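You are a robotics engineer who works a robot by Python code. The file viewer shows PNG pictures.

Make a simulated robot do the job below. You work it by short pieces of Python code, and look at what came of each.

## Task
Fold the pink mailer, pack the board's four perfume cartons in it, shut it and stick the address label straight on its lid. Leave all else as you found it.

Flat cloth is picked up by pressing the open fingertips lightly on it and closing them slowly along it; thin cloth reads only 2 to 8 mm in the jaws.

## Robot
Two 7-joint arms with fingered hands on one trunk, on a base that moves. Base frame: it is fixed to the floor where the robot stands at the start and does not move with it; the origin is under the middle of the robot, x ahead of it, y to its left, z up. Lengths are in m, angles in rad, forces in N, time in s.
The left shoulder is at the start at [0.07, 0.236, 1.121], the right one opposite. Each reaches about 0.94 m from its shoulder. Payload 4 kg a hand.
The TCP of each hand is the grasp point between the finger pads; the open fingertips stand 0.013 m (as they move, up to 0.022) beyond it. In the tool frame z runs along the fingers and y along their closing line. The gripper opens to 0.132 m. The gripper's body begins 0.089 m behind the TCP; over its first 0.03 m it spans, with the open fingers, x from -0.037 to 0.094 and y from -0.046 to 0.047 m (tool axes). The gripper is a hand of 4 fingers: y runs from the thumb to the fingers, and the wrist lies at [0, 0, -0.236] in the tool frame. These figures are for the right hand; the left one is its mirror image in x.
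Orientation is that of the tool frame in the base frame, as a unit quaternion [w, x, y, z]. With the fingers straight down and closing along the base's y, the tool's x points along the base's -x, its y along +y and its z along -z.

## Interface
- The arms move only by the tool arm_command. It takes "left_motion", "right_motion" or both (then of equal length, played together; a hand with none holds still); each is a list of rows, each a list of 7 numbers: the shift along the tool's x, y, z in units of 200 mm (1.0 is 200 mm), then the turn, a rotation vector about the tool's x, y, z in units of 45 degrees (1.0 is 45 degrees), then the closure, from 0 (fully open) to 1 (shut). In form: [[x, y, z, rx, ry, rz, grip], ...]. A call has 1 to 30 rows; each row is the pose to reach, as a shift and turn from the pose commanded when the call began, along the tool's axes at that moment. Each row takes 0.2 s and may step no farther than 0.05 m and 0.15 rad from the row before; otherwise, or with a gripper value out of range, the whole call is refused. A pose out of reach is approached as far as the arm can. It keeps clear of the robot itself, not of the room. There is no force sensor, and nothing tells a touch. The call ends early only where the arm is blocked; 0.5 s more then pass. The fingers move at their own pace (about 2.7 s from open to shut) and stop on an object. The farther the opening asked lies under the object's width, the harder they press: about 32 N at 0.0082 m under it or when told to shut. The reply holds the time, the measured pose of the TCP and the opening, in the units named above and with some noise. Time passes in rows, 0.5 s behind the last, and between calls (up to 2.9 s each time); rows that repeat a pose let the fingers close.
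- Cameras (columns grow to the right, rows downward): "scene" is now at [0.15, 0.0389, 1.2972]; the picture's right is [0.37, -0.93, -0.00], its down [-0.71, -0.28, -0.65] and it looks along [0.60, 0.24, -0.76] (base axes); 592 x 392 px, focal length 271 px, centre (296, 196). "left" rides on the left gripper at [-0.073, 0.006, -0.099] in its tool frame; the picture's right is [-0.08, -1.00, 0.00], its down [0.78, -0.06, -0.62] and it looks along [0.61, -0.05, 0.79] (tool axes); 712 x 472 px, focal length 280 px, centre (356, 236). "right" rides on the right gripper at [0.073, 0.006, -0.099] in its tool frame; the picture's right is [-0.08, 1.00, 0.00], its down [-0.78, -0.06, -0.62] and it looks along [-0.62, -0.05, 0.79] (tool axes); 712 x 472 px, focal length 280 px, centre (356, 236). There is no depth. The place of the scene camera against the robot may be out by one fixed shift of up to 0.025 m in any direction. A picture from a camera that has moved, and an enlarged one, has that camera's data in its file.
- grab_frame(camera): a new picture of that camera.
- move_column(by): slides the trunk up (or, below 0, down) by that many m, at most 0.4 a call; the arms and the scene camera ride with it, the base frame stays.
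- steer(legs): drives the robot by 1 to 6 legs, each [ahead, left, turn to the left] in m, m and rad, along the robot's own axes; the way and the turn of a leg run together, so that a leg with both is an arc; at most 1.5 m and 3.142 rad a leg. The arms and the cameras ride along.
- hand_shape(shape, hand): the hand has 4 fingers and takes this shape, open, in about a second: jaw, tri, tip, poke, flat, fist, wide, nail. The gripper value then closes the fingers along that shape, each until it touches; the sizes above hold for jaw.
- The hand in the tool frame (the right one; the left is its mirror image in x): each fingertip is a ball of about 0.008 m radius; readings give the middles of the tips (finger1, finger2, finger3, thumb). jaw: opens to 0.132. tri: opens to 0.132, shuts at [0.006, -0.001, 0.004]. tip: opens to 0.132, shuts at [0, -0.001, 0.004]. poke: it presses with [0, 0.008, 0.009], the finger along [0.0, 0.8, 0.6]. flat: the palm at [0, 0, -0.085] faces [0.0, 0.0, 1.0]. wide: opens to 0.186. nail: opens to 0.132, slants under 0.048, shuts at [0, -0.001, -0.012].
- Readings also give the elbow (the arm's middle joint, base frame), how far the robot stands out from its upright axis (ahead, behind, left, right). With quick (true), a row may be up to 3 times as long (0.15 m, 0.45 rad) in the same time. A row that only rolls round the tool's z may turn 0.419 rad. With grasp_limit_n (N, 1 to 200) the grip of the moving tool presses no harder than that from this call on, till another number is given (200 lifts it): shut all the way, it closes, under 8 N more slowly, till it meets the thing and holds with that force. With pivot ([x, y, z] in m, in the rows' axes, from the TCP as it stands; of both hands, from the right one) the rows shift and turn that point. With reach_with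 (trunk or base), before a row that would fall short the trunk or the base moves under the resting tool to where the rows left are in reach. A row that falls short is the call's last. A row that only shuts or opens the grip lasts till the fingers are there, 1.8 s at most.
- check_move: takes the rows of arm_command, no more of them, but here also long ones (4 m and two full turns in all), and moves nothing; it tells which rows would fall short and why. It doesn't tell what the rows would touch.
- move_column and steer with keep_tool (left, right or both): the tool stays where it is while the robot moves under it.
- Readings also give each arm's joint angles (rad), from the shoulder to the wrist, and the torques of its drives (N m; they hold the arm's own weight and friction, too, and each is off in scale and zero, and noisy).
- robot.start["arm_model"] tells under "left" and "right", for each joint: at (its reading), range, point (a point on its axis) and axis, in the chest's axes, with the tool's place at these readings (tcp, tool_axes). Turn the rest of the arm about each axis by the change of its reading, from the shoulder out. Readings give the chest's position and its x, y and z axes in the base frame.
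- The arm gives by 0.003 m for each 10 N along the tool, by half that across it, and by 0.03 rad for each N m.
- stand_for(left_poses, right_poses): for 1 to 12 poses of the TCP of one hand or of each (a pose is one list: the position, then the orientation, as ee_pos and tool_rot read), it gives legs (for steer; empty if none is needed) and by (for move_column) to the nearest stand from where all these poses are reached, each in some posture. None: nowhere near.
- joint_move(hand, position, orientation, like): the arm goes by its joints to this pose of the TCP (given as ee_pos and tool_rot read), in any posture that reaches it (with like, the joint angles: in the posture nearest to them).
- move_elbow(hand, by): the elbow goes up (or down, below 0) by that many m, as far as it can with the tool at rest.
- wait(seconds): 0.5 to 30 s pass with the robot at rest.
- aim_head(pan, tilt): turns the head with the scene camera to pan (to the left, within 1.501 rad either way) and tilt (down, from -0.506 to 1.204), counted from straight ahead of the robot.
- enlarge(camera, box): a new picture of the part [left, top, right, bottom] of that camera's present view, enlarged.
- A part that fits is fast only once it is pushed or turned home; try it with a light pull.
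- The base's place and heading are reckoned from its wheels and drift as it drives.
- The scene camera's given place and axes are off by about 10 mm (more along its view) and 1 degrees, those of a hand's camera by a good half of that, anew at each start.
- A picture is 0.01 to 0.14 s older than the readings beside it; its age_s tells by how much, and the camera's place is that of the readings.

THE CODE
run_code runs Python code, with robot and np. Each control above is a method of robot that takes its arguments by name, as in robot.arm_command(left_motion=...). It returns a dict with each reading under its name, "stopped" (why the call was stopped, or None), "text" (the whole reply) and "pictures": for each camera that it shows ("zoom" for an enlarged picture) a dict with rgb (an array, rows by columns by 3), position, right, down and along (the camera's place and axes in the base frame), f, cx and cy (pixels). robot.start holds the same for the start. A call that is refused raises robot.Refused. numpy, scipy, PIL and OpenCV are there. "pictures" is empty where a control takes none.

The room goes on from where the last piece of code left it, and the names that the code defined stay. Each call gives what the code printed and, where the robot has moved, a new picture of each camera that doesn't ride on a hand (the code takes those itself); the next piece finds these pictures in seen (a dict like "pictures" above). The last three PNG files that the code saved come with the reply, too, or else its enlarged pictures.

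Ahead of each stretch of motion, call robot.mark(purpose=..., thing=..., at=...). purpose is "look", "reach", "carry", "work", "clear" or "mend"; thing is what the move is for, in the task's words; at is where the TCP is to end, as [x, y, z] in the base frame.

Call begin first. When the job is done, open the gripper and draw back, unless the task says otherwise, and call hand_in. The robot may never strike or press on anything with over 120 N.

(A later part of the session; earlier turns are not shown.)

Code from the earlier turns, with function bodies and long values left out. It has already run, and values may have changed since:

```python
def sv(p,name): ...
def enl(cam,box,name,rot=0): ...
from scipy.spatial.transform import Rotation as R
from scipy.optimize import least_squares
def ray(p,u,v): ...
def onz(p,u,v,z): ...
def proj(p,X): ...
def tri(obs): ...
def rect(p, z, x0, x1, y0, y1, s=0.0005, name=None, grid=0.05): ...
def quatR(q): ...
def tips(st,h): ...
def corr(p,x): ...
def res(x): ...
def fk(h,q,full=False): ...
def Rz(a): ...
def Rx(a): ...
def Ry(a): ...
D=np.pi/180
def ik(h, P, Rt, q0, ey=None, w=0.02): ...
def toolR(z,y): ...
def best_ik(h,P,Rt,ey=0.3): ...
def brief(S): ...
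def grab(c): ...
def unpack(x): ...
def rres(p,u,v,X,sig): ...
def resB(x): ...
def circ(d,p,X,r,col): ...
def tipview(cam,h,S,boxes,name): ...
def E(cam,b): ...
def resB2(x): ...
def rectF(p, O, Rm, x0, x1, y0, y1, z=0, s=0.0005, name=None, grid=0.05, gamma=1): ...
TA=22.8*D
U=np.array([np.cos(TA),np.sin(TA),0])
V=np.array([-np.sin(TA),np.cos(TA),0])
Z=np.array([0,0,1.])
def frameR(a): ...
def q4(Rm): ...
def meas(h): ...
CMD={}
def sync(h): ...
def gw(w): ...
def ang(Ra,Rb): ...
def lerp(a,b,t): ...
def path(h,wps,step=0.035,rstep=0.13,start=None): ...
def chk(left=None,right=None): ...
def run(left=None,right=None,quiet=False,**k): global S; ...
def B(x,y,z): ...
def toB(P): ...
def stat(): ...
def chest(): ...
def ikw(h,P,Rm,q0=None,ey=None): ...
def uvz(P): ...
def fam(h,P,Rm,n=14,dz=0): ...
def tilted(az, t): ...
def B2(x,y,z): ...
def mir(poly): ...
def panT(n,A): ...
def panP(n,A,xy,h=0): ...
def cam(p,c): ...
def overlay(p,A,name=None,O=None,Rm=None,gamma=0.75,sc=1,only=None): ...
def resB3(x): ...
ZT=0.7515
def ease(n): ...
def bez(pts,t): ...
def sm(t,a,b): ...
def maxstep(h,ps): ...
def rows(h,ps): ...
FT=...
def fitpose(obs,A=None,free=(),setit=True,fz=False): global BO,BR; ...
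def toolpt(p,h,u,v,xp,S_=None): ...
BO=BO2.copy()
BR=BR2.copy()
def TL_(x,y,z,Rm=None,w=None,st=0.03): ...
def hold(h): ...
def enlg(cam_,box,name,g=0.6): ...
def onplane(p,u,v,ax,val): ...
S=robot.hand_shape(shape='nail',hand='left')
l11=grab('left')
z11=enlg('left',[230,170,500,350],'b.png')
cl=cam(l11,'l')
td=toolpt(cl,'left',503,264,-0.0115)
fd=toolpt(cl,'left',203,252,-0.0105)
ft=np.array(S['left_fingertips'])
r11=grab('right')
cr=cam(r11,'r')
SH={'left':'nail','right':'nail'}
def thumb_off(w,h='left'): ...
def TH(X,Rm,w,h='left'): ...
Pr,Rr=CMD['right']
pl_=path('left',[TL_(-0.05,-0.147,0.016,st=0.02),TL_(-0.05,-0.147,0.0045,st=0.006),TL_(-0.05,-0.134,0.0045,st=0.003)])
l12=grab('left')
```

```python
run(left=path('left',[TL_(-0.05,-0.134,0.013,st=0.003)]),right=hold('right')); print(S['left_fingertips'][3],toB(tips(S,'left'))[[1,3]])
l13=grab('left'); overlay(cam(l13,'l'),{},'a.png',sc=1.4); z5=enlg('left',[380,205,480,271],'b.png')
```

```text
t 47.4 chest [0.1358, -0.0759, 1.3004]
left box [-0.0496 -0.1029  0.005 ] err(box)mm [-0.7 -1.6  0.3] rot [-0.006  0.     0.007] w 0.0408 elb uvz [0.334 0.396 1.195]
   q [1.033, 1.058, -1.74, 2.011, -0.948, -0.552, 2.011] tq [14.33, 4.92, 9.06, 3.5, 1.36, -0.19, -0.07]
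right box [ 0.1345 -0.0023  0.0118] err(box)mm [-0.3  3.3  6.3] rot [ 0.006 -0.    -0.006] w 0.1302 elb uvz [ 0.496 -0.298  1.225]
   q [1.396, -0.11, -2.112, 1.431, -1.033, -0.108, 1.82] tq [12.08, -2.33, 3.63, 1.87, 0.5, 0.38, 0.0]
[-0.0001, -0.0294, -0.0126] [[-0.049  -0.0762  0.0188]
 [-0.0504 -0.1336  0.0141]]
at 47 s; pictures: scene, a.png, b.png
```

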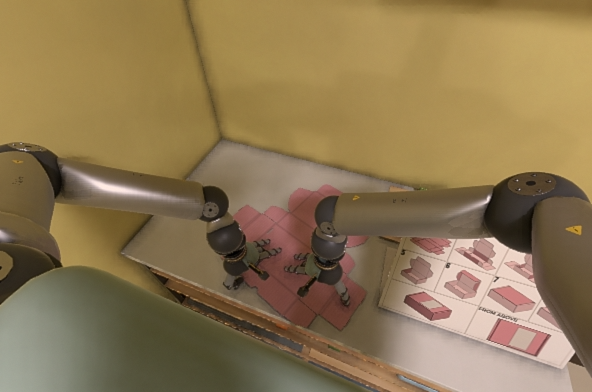

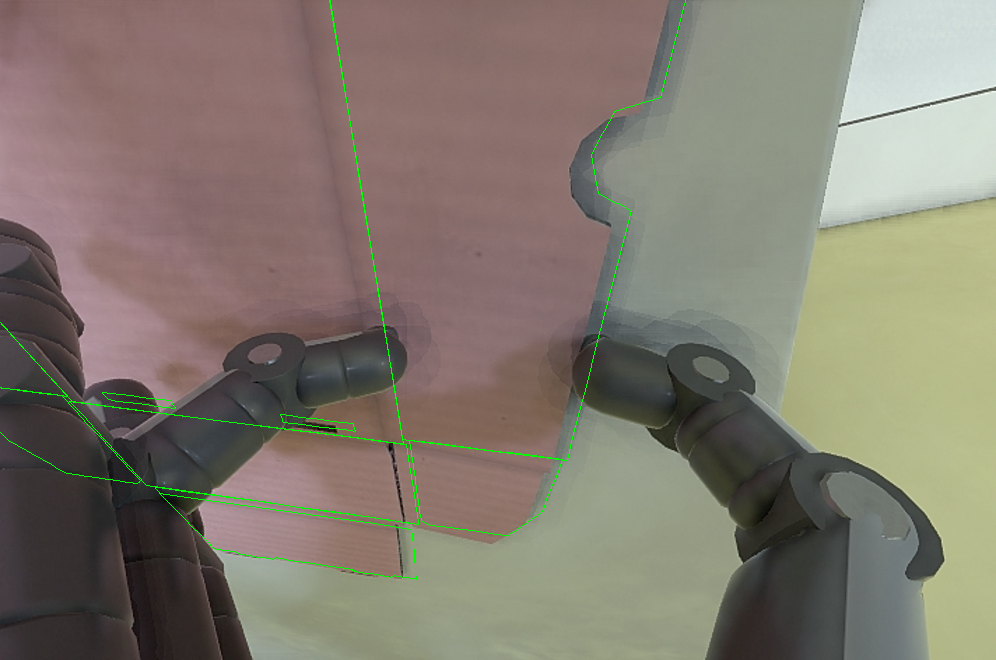

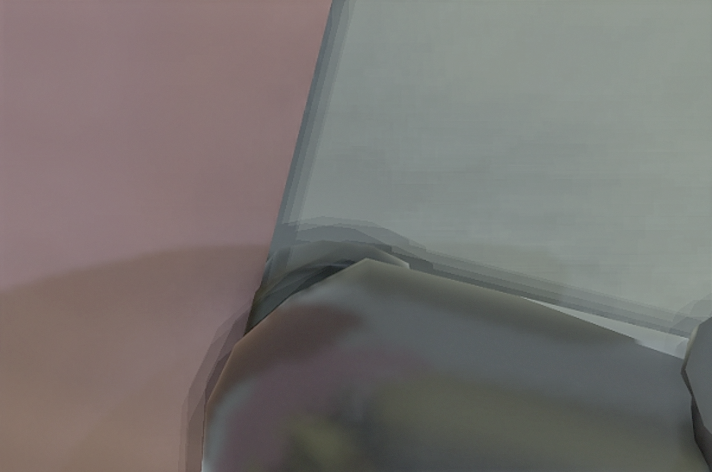

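```python
robot.mark(purpose='work',thing='pink mailer: front wall',at=list(B(-0.05,-0.06,0.06)))
wps=[]
for th in (9,13,18,24,31,38,46,54,62,70):
    ey_,ez_=-0.0655-0.0615*np.cos(th*D),-0.0015+0.0625*np.sin(th*D)
    wps.append(TL_(-0.05,ey_-0.0073+0.001*min(1,th/20),ez_+0.0085-0.003*min(1,th/50),st=0.02))
run(left=path('left',wps),right=hold('right')); print(S['left_fingertips'][3],toB(tips(S,'left'))[[1,3]])
l14=grab('left'); overlay(cam(l14,'l'),{'front':70},'a.png',sc=1.4); z5=enlg('scene',[200,215,370,335],'b.png',0.8)
```

```text
t 49.9 chest [0.137, -0.0762, 1.2998]
left box [-0.0494 -0.06    0.0569] err(box)mm [-0.6  0.1  2.4] rot [0.001 0.001 0.008] w 0.0408 elb uvz [0.356 0.389 1.208]
   q [1.141, 1.014, -1.656, 2.021, -1.138, -0.464, 2.133] tq [13.54, 4.89, 8.19, 2.9, 0.15, 0.13, -0.02]
right box [ 0.1345 -0.0024  0.0122] err(box)mm [-0.3  3.2  6.7] rot [ 0.004 -0.    -0.004] w 0.1316 elb uvz [ 0.496 -0.298  1.225]
   q [1.398, -0.11, -2.112, 1.435, -1.033, -0.11, 1.822] tq [11.38, -2.0, 3.46, 2.01, 0.5, 0.3, 0.09]
[-0.0003, -0.0305, -0.0124] [[-0.0489 -0.0334  0.0709]
 [-0.05   -0.0918  0.0655]]
at 50 s; pictures: scene, a.png, b.png
```

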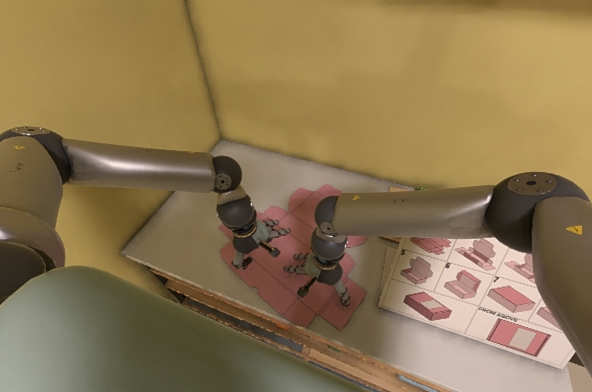

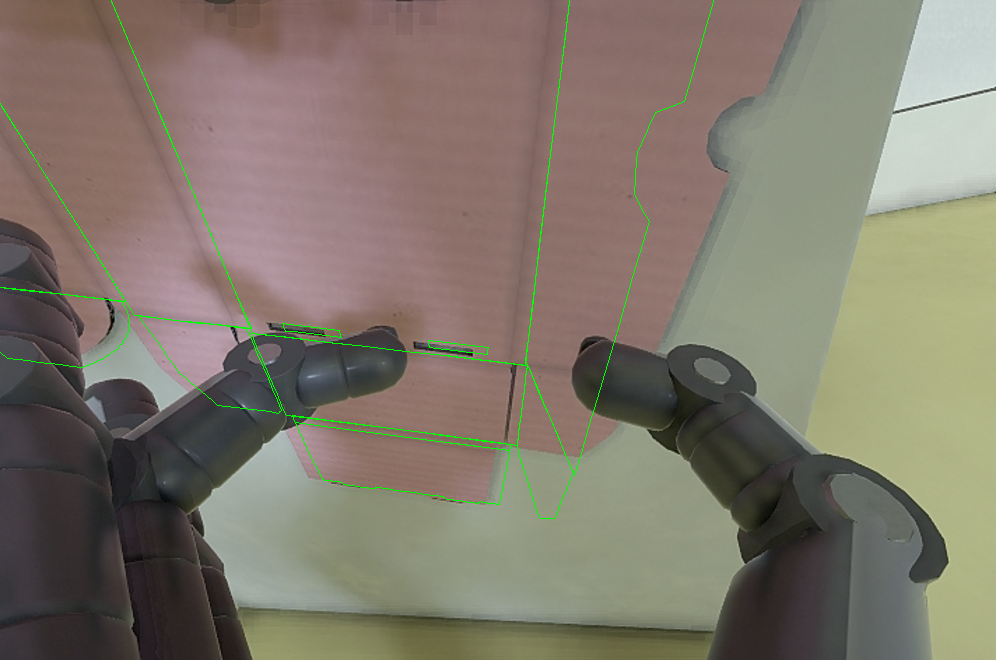

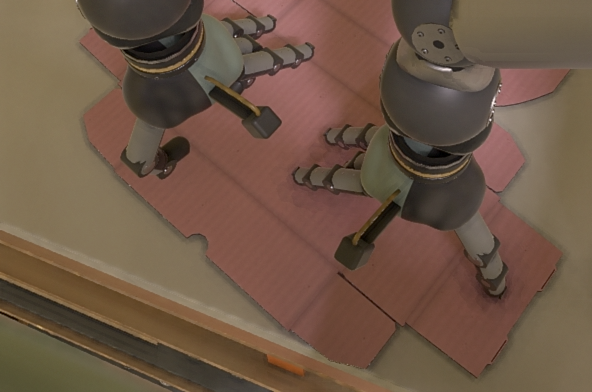

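```python
cl=cam(l14,'l'); r14=grab('right'); cr=cam(r14,'r'); cz=cam(z5,'s')
overlay(cl,{},'a.png',sc=1.4); overlay(cz,{},'b.png',sc=1.4); overlay(cr,{},'c.png',sc=1.2)
for nm,uv in dict(nR=(755/1.4,97/1.4),nL=(727/1.4,173/1.4),cr1=(555/1.4,0),cr2=(518/1.4,365/1.4),sFL=(444/1.4,350/1.4),sBL=(296/1.4,330/1.4),iFL=(487/1.4,503/1.4),ear=(578/1.4,457/1.4)).items(): print(nm,toB(onz(cl,*uv,ZT)))
print(toB(cl['position']))
```

```text
nR [ 0.0072 -0.1262 -0.    ]
nL [-0.0142 -0.1266 -0.    ]
cr1 [ 0.0264 -0.0651 -0.    ]
cr2 [-0.1086 -0.0655 -0.    ]
sFL [-0.1045 -0.0293 -0.    ]
sBL [-0.1026  0.0448 -0.    ]
iFL [-0.239  -0.0543 -0.    ]
ear [-0.1745 -0.1056 -0.    ]
[ 0.0195 -0.0668  0.1407]
at 50 s; pictures: a.png, b.png, c.png
```

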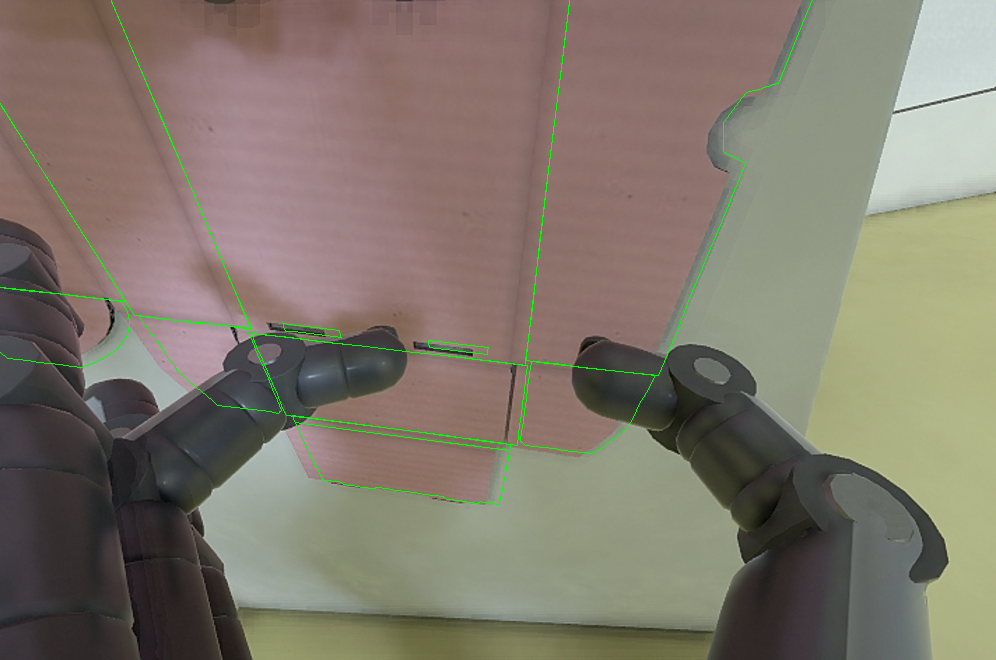

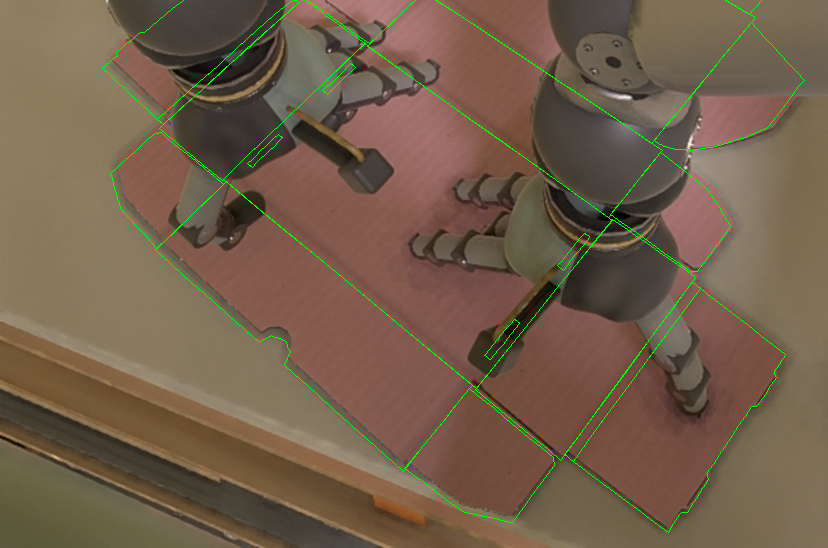

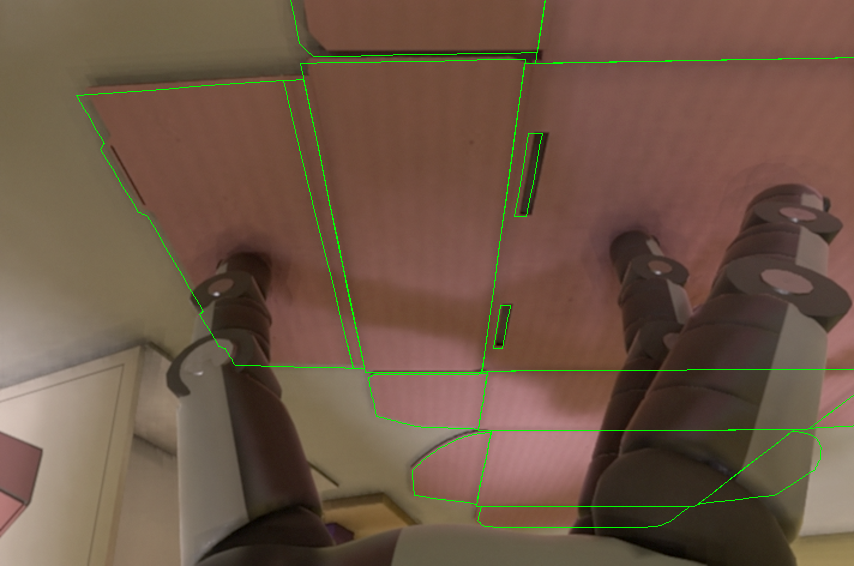

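```python
A=fitpose([('sFL',cl,444/1.4,350/1.4),('sBL',cl,296/1.4,330/1.4),('iFL',cl,487/1.4,503/1.4),('cFL',cl,514/1.4,367/1.4),('sFR',cr,534/1.2,175/1.2),('sBR',cr,502/1.2,326/1.2),('iFR',cr,88/1.2,88/1.2)])
FO=np.array([0,0.074,0.005])
Rk=tilted(90,-3)
def fing(O,Rm,x,y,z): return (O+Rm@np.array([x,y,z])-Rm@Rk@FO,Rm@Rk,0)
Pl,Rl=CMD['left']
pl_=path('left',[fing(BO,BR,-0.205,0.082,0.03)+(0.03,),fing(BO,BR,-0.205,0.08,0.0045)+(0.012,)])
Pr,Rr=CMD['right']; pr_=path('right',[(Pr+[0,0,0.0053],Rr,0,0.002)])
n=len(pl_); pr_=pr_+[pr_[-1]]*(n-len(pr_))
piv=B(0.135,0,0); a0=np.arctan2(BR[1,1],BR[0,1]); a1=TA+2*D; Prr=pr_[-1][0]
rel=np.arctan2(*( -Rr[:2,1])[::-1])-np.arctan2(BR[1,0],BR[0,0]); print('right hand yaw rel box',rel/D)
for t in ease(14):
    Rm=frameR(a0+(a1-a0)*t); O=piv-Rm@np.array([0.135,0,0])-0.002*t*U
    pl_.append(fing(O,Rm,-0.205,0.08-0.0105*min(1,t*6),0.0045))
    pr_.append((Prr-0.002*t*U,Rz((a1-a0-rel)*t)@Rr,0))
print(uvz(O),len(pl_)); t=chk(left=pl_,right=pr_)
if t.startswith('every'):
    robot.mark(purpose='mend',thing='pink mailer',at=list(pl_[-1][0]))
    run(left=pl_,right=pr_,quiet=True); BO=O.copy();BR=Rm.copy(); stat()
    l15=grab('left');r15=grab('right'); overlay(cam(l15,'l'),{},'a.png',sc=1.4); overlay(cam(r15,'r'),{},'b.png',sc=1.4)
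```

```text
pose uvz [0.561 0.07  0.751] yaw rel table -20.0 shift(box) [-1.3  3.3 -0. ] {} res mm [0.9 2.  1.7 0.1 1.5 1.3 1.3]
right hand yaw rel box 5.108824559353039
[0.508 0.078 0.751] 25
every row is in reach
left fingertips at the last pose, as now bent (base frame): [[0.45, 0.475, 0.773], [0.374, 0.465, 0.776], [0.43, 0.516, 0.773], [0.321, 0.44, 0.781]]
right fingertips at the last pose, as now bent (base frame): [[0.426, 0.228, 0.773], [0.458, 0.213, 0.756], [0.467, 0.248, 0.773], [0.522, 0.077, 0.757]]
t 55.4 chest [0.1358, -0.0756, 1.3006]
left box [-0.2043 -0.0056  0.0163] err(box)mm [ 0.7 -1.4  3. ] rot [ 0.008 -0.002  0.006] w 0.1322 elb uvz [0.304 0.419 1.224]
   q [1.059, 1.187, -1.637, 1.742, -1.094, -0.25, 2.115] tq [10.54, 7.68, 5.91, 1.21, -0.51, 0.33, 0.07]
right box [ 0.134  -0.0044  0.0125] err(box)mm [-0.2  0.9  1.7] rot [ 0.003 -0.005 -0.008] w 0.1315 elb uvz [ 0.497 -0.293  1.228]
   q [1.407, -0.119, -2.128, 1.443, -1.021, -0.103, 1.55] tq [17.04, -0.61, 4.15, 1.03, 0.09, -0.6, -0.06]
at 55 s; pictures: scene, a.png, b.png
```

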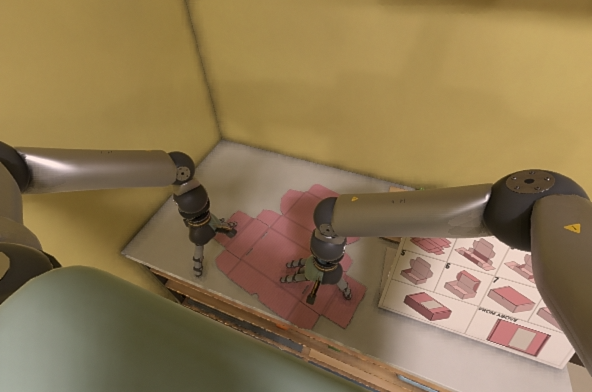

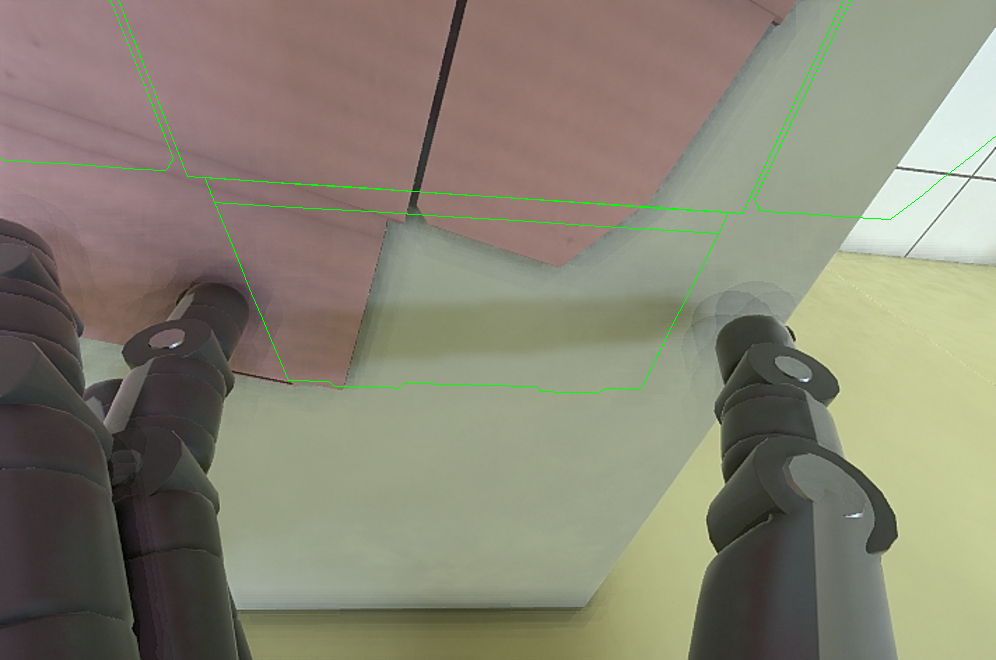

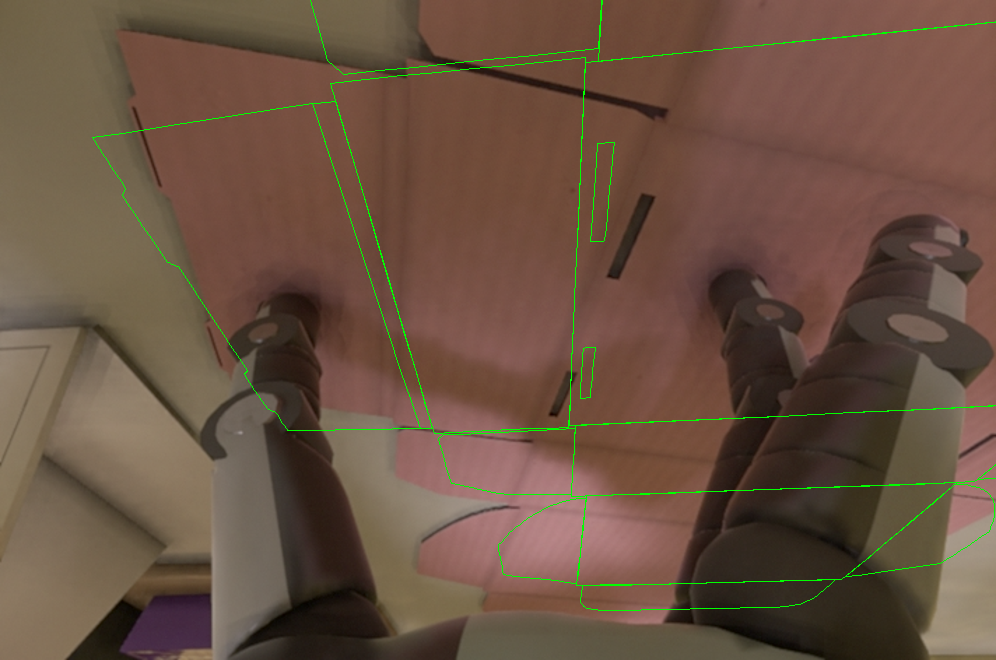

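```python
cl=cam(l15,'l');cr=cam(r15,'r'); cs=cam(seen['scene'],'s')
FT['eFL0']=('eFL',(-0.1685,-0.073))
A=fitpose([('iFL',cl,347/1.4,387/1.4),('eFL1',cl,558/1.4,267/1.4),('wFL',cl,779/1.4,24/1.4),('sFR',cr,631/1.4,238/1.4),('sBR',cr,561/1.4,395/1.4),('iFR',cr,118/1.4,30/1.4),('fR',cr,416/1.4,572/1.4)])
overlay(cl,{},'a.png',sc=1.4); overlay(cs,{},'b.png',sc=2)
print(toB(tips(S,'left')),toB(tips(S,'right')))
print('edge',[uvz(onz(cl,u/1.4,v/1.4,ZT-0.003)) for u,v in ((995,28),(830,262),(585,606))],[uvz(onz(cs,u,v,ZT-0.003)) for u,v in ((122,254),(300,330))])
print('front wall corners',[uvz(B(x,-0.131,0)) for x in (-0.105,-0.05,0,0.05,0.105)],uvz(B(0.146,-0.126,0)))
```

```text
pose uvz [0.548 0.075 0.752] yaw rel table -13.5 shift(box) [ 4.2 40.   0. ] {} res mm [0.8 0.3 1.4 1.  0.2 0.8 0.3]
[[-0.1947  0.0049  0.0222]
 [-0.2092 -0.0282  0.0083]
 [-0.2389 -0.0084  0.0223]
 [-0.1683 -0.1732  0.0155]] [[ 0.044  -0.0562  0.0236]
 [ 0.0652 -0.0273  0.0068]
 [ 0.031  -0.0126  0.0241]
 [ 0.2087  0.0114  0.0082]]
edge [array([0.395, 0.202, 0.748]), array([0.395, 0.259, 0.748]), array([0.396, 0.549, 0.748])] [array([0.396, 0.546, 0.748]), array([ 0.39 , -0.041,  0.748])]
front wall corners [array([0.445, 0.208, 0.752]), array([0.432, 0.154, 0.752]), array([0.421, 0.106, 0.752]), array([0.409, 0.057, 0.752]), array([0.396, 0.003, 0.752])] [ 0.391 -0.038  0.752]
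at 55 s; pictures: a.png, b.png
```

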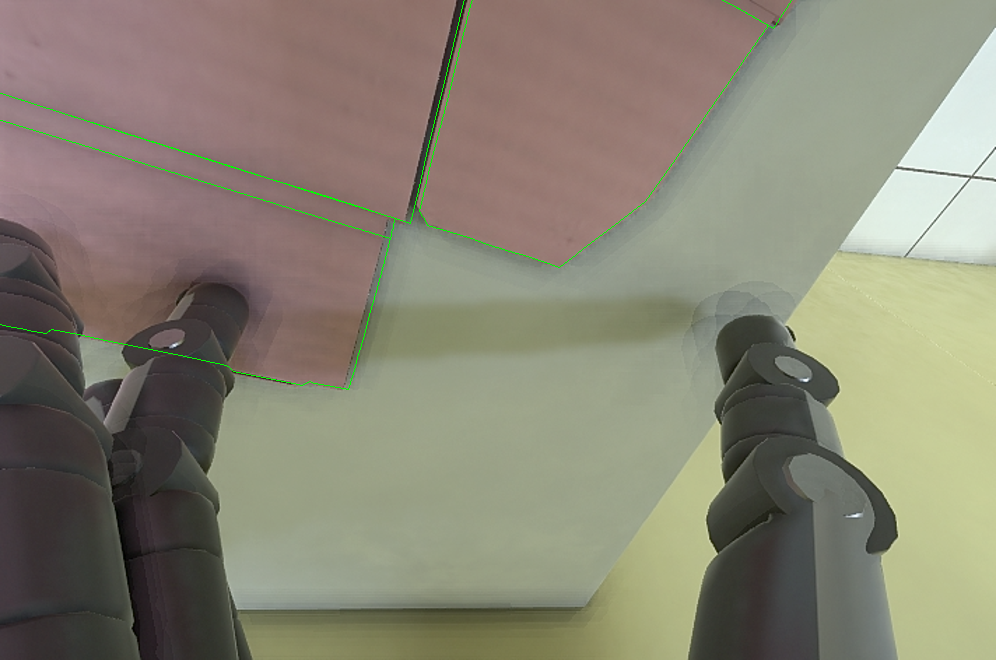

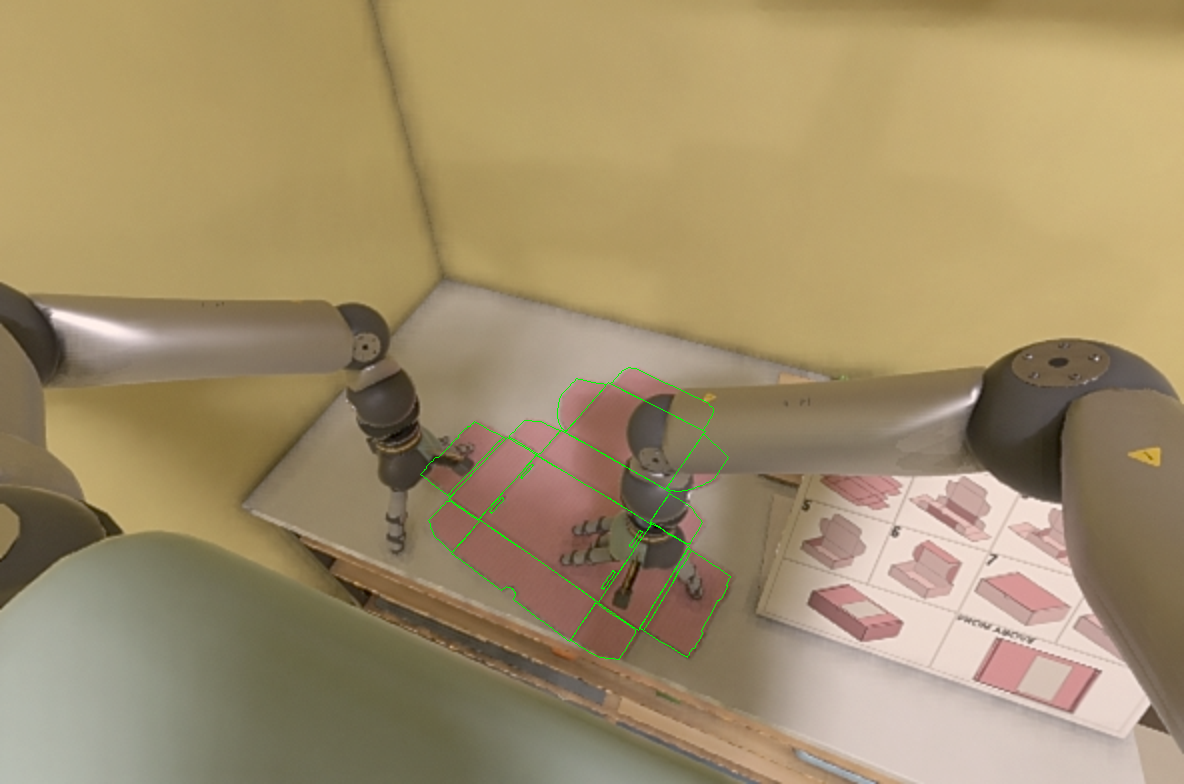

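```python
CMD['left']=(CMD['left'][0]+[0,0,0.0024],CMD['left'][1])
Pl,Rl=CMD['left'];Pr,Rr=CMD['right']
P1=Pl-[0,0,0.002]
pl_=[(Pl-[0,0,0.001],Rl,0),(P1,Rl,0)]+[(P1+t*(-0.088*U-0.012*V),Rl,0) for t in ease(12)]
pr_=[(Pr+[0,0,0.004],Rr,0),(Pr+[0,0,0.007],Rr,0)]
robot.mark(purpose='mend',thing='pink mailer',at=list(pl_[-1][0]))
run(left=pl_,right=pr_,quiet=True); BO=0.515*U+0.07*V+ZT*Z;BR=frameR(TA+2*D); stat()
l16=grab('left');r16=grab('right'); overlay(cam(l16,'l'),{},'a.png',sc=1.4); overlay(cam(r16,'r'),{},'b.png',sc=1.4);
```

```text
t 58.7 chest [0.1363, -0.075, 1.3016]
left box [-0.2036 -0.0994  0.0151] err(box)mm [ 0.4 -0.   1.4] rot [ 0.017 -0.001  0.009] w 0.1308 elb uvz [0.253 0.442 1.238]
   q [0.948, 1.347, -1.658, 2.005, -0.995, -0.379, 2.171] tq [5.73, 8.48, 4.2, 2.34, -0.71, 0.67, -0.1]
right box [ 0.1258 -0.0124  0.016 ] err(box)mm [-0.5 -0.2 -1.8] rot [0.    0.002 0.005] w 0.1316 elb uvz [ 0.495 -0.298  1.231]
   q [1.415, -0.108, -2.124, 1.464, -1.021, -0.105, 1.541] tq [18.61, -1.53, 6.89, 0.97, -0.12, 0.07, 0.32]
at 59 s; pictures: scene, a.png, b.png
```

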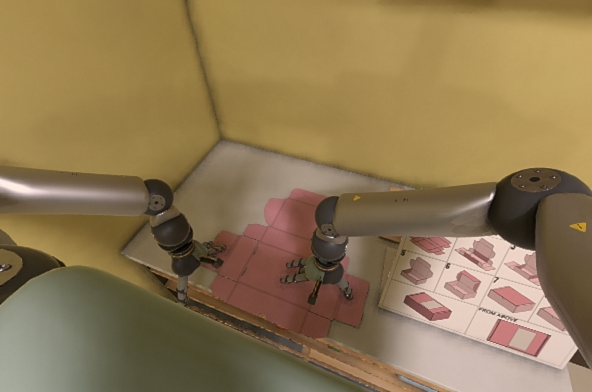

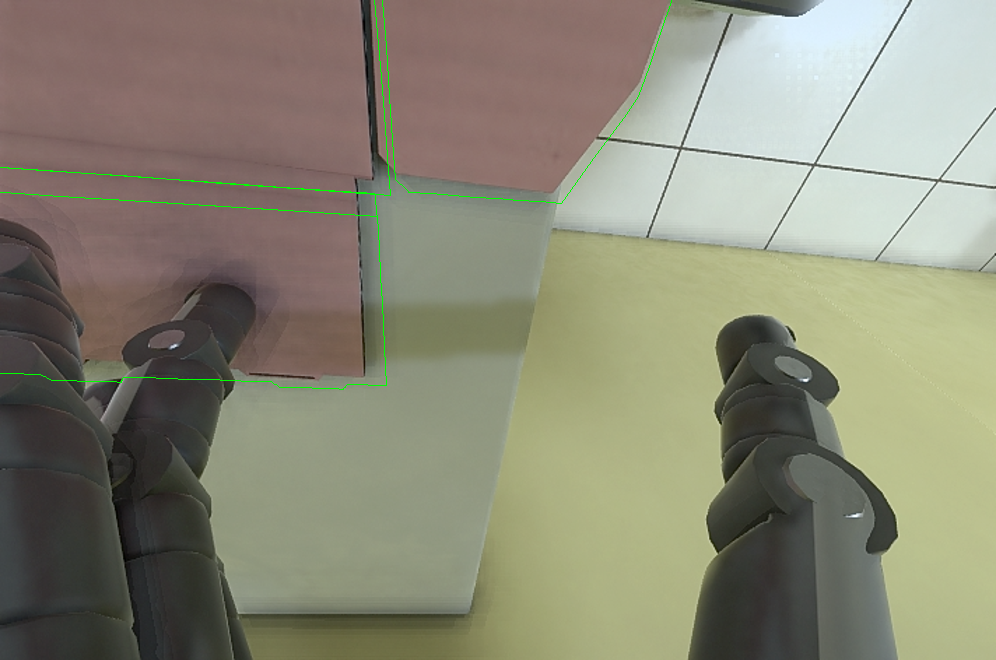

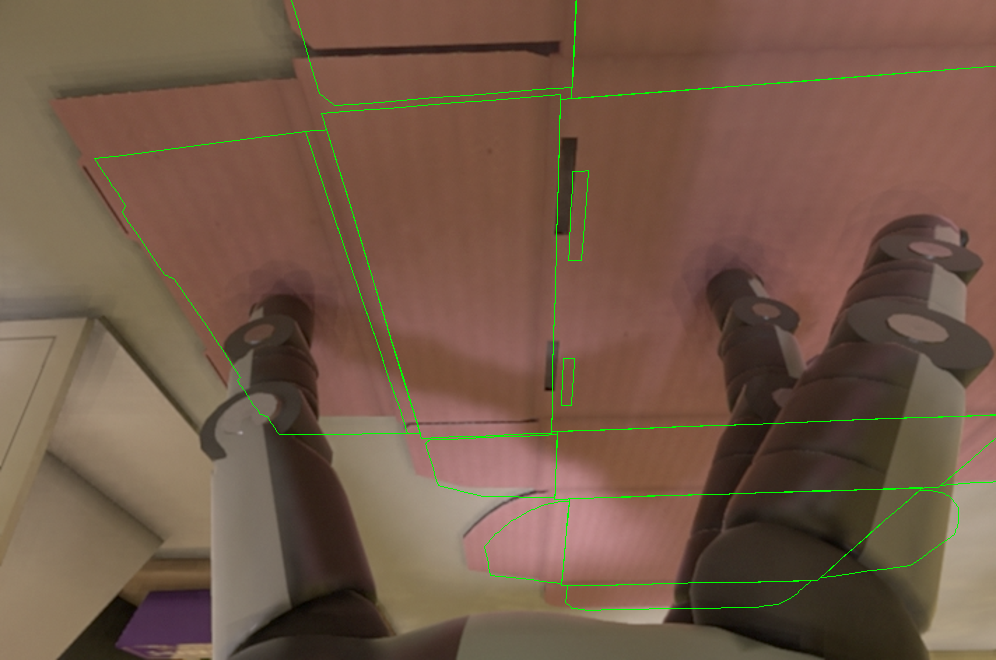

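```python
cl=cam(l16,'l');cr=cam(r16,'r')
A=fitpose([('iFL',cl,361/1.4,376/1.4),('eFL1',cl,552/1.4,193/1.4),('eFL2',cl,640/1.4,80/1.4),('sFR',cr,566/1.4,188/1.4),('sBR',cr,551/1.4,366/1.4),('iFR',cr,53/1.4,100/1.4),('fR',cr,464/1.4,566/1.4)])
print('edge',[toB(onz(cl,u/1.4,v/1.4,ZT-0.003)) for u,v in ((555,205),(470,612))])
for x in (-0.1,-0.06,0): print(x,'table edge Y',(0.396-B(x,0,0)@U)/(BR[:,1]@U))
sync('right')
RH=BR@toolR((0,0,-1),(-1,0,0))
pr_=path('right',[(B(0.135,0.002,0.018),RH,0),(B(0.135,0.002,0.0075),RH,0,0.004)])
wL=0.044; RLf=BR@tilted(88,30)
Pl,Rl=CMD['left']
pl_=path('left',[(Pl+[0,0,0.025],BR@tilted(88,5),0.1,0.02),TL_(-0.075,-0.158,0.02,st=0.025),TL_(-0.065,-0.15,-0.012,st=0.015)])
t=chk(left=pl_,right=pr_)
if t.startswith('every'):
    robot.mark(purpose='reach',thing='pink mailer: front wall',at=list(pl_[-1][0]))
    run(left=pl_,right=pr_); print(S['left_fingertips'][3],toB(tips(S,'left'))[[1,3]])
    l17=grab('left'); overlay(cam(l17,'l'),{},'a.png',sc=1.4)
```

```text
pose uvz [0.51  0.063 0.751] yaw rel table -0.6 shift(box) [ 6.7 -5.  -0. ] {} res mm [1.9 1.  2.4 1.1 1.4 2.1 1.7]
edge [array([-0.173 , -0.1154, -0.003 ]), array([-0.4797, -0.1191, -0.003 ])]
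-0.1 table edge Y -0.11537925828007038
-0.06 table edge Y -0.11494070656077347
0 table edge Y -0.11428287898182798
every row is in reach
left fingertips at the last pose, as now bent (base frame): [[0.4, 0.279, 0.805], [0.377, 0.294, 0.778], [0.384, 0.321, 0.805], [0.255, 0.249, 0.703]]
right fingertips at the last pose, as now bent (base frame): [[0.44, 0.218, 0.772], [0.472, 0.2, 0.755], [0.482, 0.236, 0.772], [0.528, 0.061, 0.756]]
t 61.7 chest [0.1347, -0.0762, 1.2968]
left box [-0.0635 -0.1151 -0.0068] err(box)mm [ 0.4  0.7 -0.5] rot [-0.003 -0.003  0.007] w 0.042 elb uvz [0.243 0.416 1.148]
   q [0.56, 1.15, -2.0, 2.225, 0.668, -0.977, 1.138] tq [4.98, 9.43, 2.79, 5.95, 0.64, 0.37, 0.05]
right box [0.1364 0.0032 0.0129] err(box)mm [1.4 1.2 5.4] rot [ 0.     0.002 -0.003] w 0.1315 elb uvz [ 0.501 -0.313  1.228]
   q [1.414, -0.059, -2.115, 1.489, -1.023, -0.117, 1.567] tq [15.91, -1.75, 5.58, 0.76, 0.62, -0.3, 0.23]
[-0.0001, -0.0322, -0.0123] [[-0.0634 -0.0957  0.0177]
 [-0.0643 -0.1491 -0.0121]]
at 62 s; pictures: scene, a.png
```

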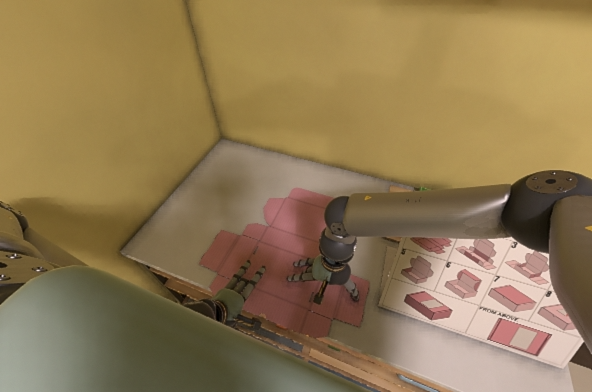

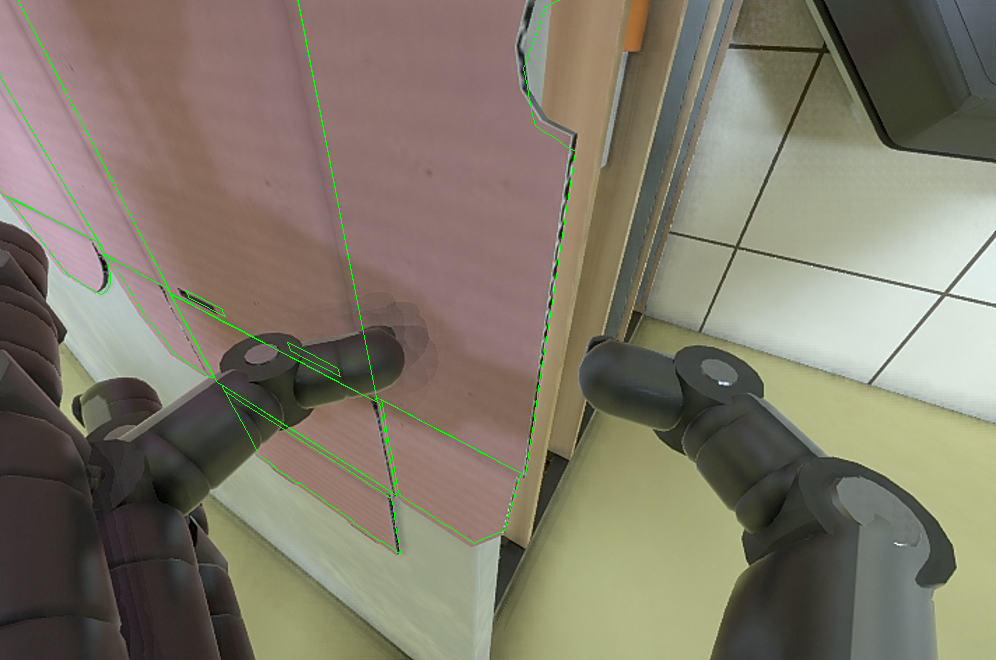

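```python
def arcF(th,r,off=0.0118): 
    t=th*D; return (-0.069-r*np.cos(t)-off*np.sin(t),-0.0015+r*np.sin(t)-off*np.cos(t))
wps=[TL_(-0.065,-0.1285,-0.0138,st=0.011)]
for th,r in ((8,0.058),(16,0.057),(26,0.055),(38,0.053),(50,0.051),(62,0.05),(74,0.049),(86,0.048),(96,0.048),(105,0.048)):
    wps.append(TL_(-0.065,*arcF(th,r),BR@tilted(88,30-10*th/105),st=0.03))
robot.mark(purpose='work',thing='pink mailer: front wall',at=list(wps[-1][0]))
run(left=path('left',wps),right=hold('right')); print(S['left_fingertips'][3],toB(tips(S,'left'))[[1,3]])
l18=grab('left'); overlay(cam(l18,'l'),{'front':105},'a.png',sc=1.4); z5=enlg('scene',[200,215,370,335],'b.png',0.8)
```

```text
t 64.6 chest [0.1359, -0.0769, 1.2996]
left box [-0.0653 -0.034   0.045 ] err(box)mm [-1.5 -0.7 -2.5] rot [-0.004  0.001  0.   ] w 0.0424 elb uvz [0.302 0.411 1.189]
   q [0.89, 1.131, -1.614, 2.229, -0.853, -0.88, 2.285] tq [13.03, 5.2, 10.01, 4.62, 1.53, -0.42, 0.09]
right box [0.1354 0.0058 0.0139] err(box)mm [0.4 3.8 6.4] rot [ 0.009  0.017 -0.015] w 0.1319 elb uvz [ 0.502 -0.318  1.23 ]
   q [1.412, -0.049, -2.112, 1.492, -1.009, -0.129, 1.573] tq [11.51, -1.84, 2.8, 3.8, -0.74, 0.9, -0.21]
[-0.0001, -0.0296, -0.0129] [[-0.0636 -0.0091  0.0656]
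 [-0.0663 -0.0662  0.0472]]
at 65 s; pictures: scene, a.png, b.png
```

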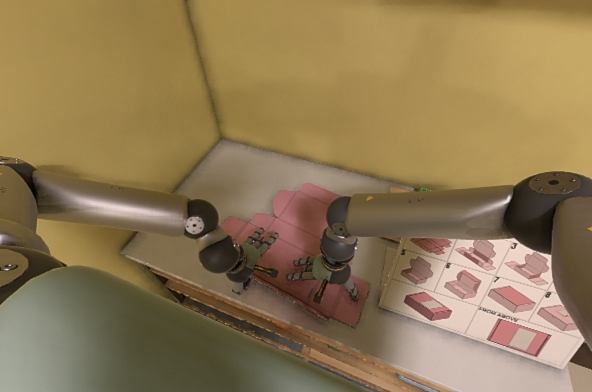

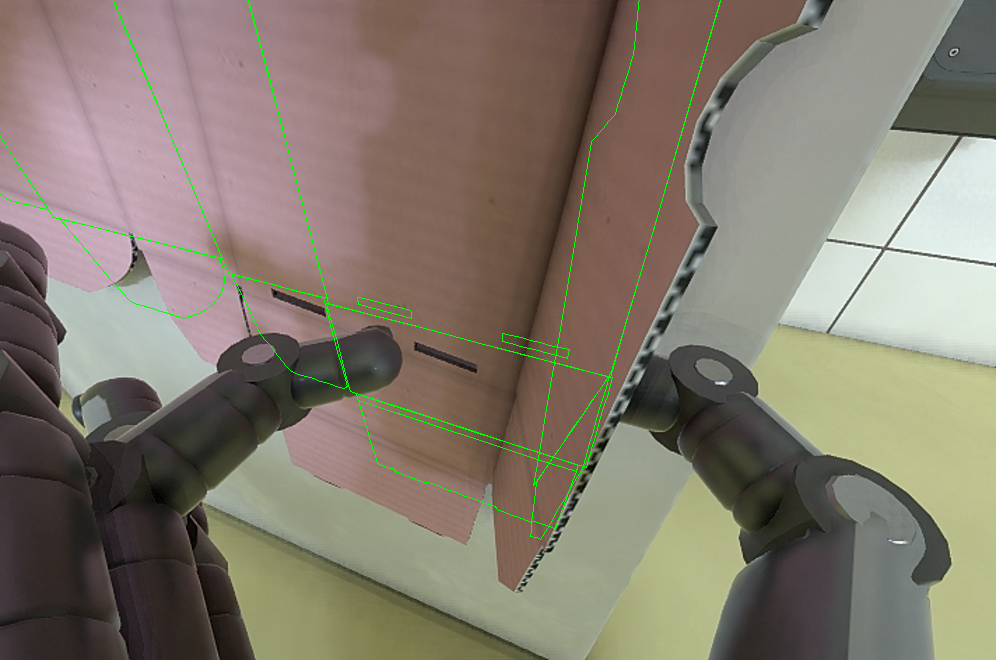

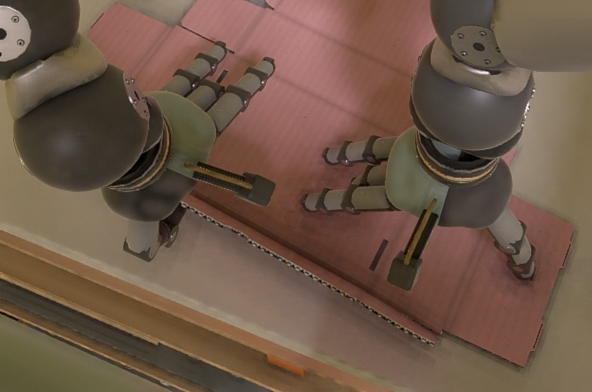

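```python
cl=cam(l18,'l'); r18=grab('right'); cr=cam(r18,'r'); cz=cam(z5,'s')
A=fitpose([('iFL',cl,466/1.4,544/1.4),('iBL',cl,293/1.4,464/1.4),('sFL',cl,447/1.4,357/1.4),('sBL',cl,298/1.4,301/1.4),('nL',cl,704/1.4,226/1.4),('nR',cl,800/1.4,24/1.4),('eFL2',cl,540/1.4,550/1.4),('sFR',cz,380,254),('iFR',cz,527,367),('iBR',cz,575,224)],A={'front':70},free=('front',))
overlay(cl,A,'a.png',sc=1.4); overlay(cr,A,'b.png',sc=1.4); overlay(cz,A,'c.png',sc=1.4)
print(toB(tips(S,'left')),toB(tips(S,'right')))
```

```text
pose uvz [0.537 0.066 0.752] yaw rel table -6.6 shift(box) [-3.5 26.5  0.6] {'front': 58.5} res mm [21.8 21.   9.1 10.   1.7  7.3  3.7  4.8  7.3  4.7]
[[-0.0387  0.0265  0.0902]
 [-0.0561 -0.0417  0.065 ]
 [-0.0847  0.0228  0.0881]
 [-0.0528 -0.0988  0.0466]] [[ 0.0407 -0.0376  0.0265]
 [ 0.0643 -0.0125  0.0091]
 [ 0.0354  0.0076  0.0273]
 [ 0.2165  0.001   0.0095]]
at 65 s; pictures: a.png, b.png, c.png
```

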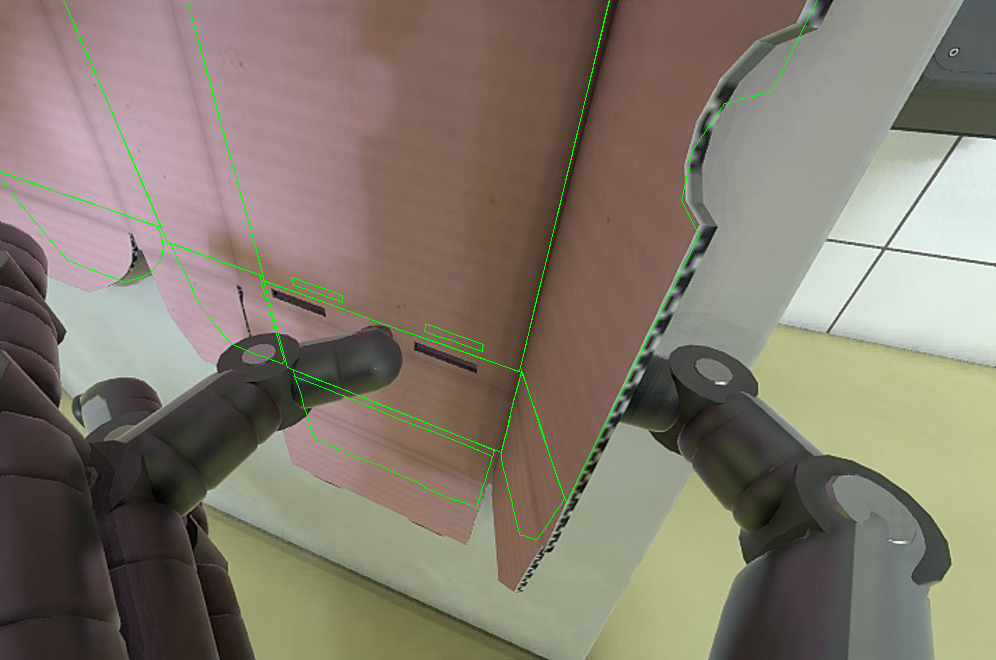

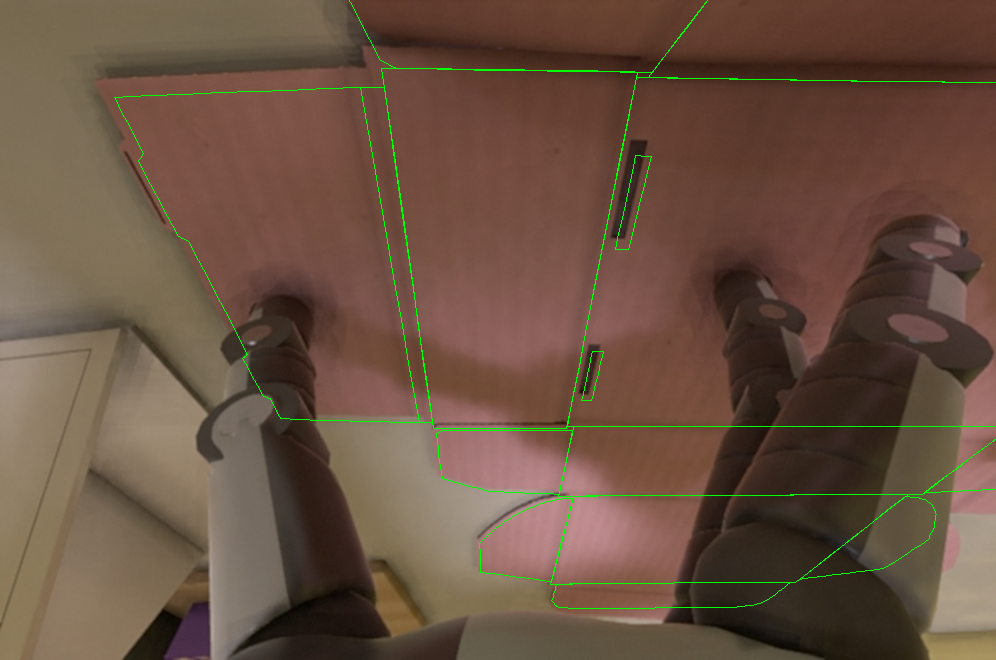

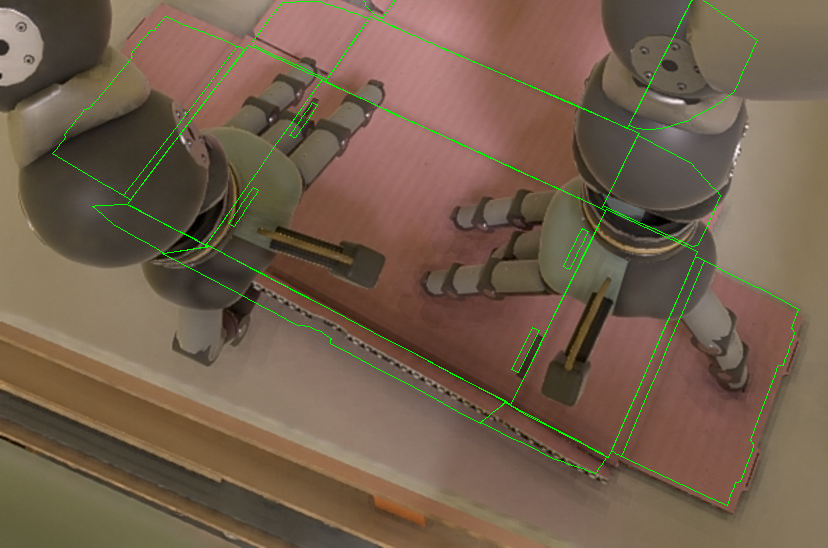

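```python
def fit6(obs,A,free,verbose=True):
    A=dict(A)
    def f(x):
        AA=dict(A); AA.update(zip(free,x[6:])); O=BO+BR@x[:3]; Rm=BR@R.from_rotvec(x[3:6]).as_matrix(); r=[]
        for n,p,u,v in obs:
            pn,xy=FT[n] if isinstance(n,str) else n
            r+=rres(p,u,v,O+Rm@panP(pn,AA,xy)[0],0.001)
        return np.r_[r,(x[6:]-[A.get(k,0) for k in free])/30,x[:3]/0.05,x[3:6]/0.3]
    s=least_squares(f,np.r_[np.zeros(6),[A.get(k,0) for k in free]]); x=s.x; A.update(zip(free,x[6:]))
    if verbose: print('shift mm',np.round(x[:3]*1000,1),'rot deg',np.round(x[3:6]/D,1),{k:round(float(A[k]),1) for k in free},'res',np.round(np.linalg.norm(s.fun[:3*len(obs)].reshape(-1,3),axis=1),1))
    return A,BO+BR@x[:3],BR@R.from_rotvec(x[3:6]).as_matrix()
A18,O_,R_=fit6([('iFL',cl,466/1.4,544/1.4),('iBL',cl,293/1.4,464/1.4),('sFL',cl,447/1.4,357/1.4),('sBL',cl,298/1.4,301/1.4),('cBL',cl,240/1.4,287/1.4),('nL',cl,704/1.4,226/1.4),('nR',cl,800/1.4,24/1.4),('eFL2',cl,540/1.4,550/1.4),('eFL1',cl,516/1.4,591/1.4),('sFR',cz,380,254),('sFR',cr,629/1.4,191/1.4),('sBR',cr,590/1.4,371/1.4),(('eFR',(0.170,-0.113)),cz,440,340)],{'front':70},('front','oL'))
overlay(cl,A18,'a.png',O_,R_,sc=1.4)
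sync('left')
Pl,Rl=CMD['left']
robot.mark(purpose='mend',thing='pink mailer: front wall',at=list(Pl+BR@np.array([-0.03,-0.04,-0.012])))
run(left=path('left',[(Pl+BR@np.array([-0.03,-0.04,-0.012]),Rl,None,0.012)]),right=hold('right'))
l19=grab('left'); overlay(cam(l19,'l'),{'front':45},'b.png',sc=1.4); r19=grab('right'); overlay(cam(r19,'r'),{'front':45},'c.png',sc=1.4);
```

```text
shift mm [ 2.7 -1.5  5.5] rot deg [0.2 4.3 0.7] {'front': 61.2, 'oL': 0.5} res [1.3 1.6 2.3 1.3 1.8 3.7 1.  9.2 6.9 1.6 4.  1.9 4.9]
t 66.1 chest [0.1358, -0.077, 1.2996]
left box [-0.0832 -0.1048  0.0346] err(box)mm [2.  1.8 2.2] rot [ 0.001 -0.002  0.001] w 0.0423 elb uvz [0.26  0.435 1.208]
   q [0.799, 1.278, -1.66, 2.265, -0.592, -0.874, 2.044] tq [7.11, 8.74, 5.45, 4.17, 0.61, 0.1, -0.01]
right box [ 0.1403 -0.0085  0.012 ] err(box)mm [-0.   1.3  5.1] rot [ 0.003  0.006 -0.007] w 0.1313 elb uvz [ 0.499 -0.315  1.226]
   q [1.408, -0.061, -2.117, 1.484, -1.016, -0.122, 1.567] tq [14.22, -0.65, 4.26, 2.39, -0.69, 0.44, 0.15]
at 66 s; pictures: scene, a.png, b.png, c.png
```

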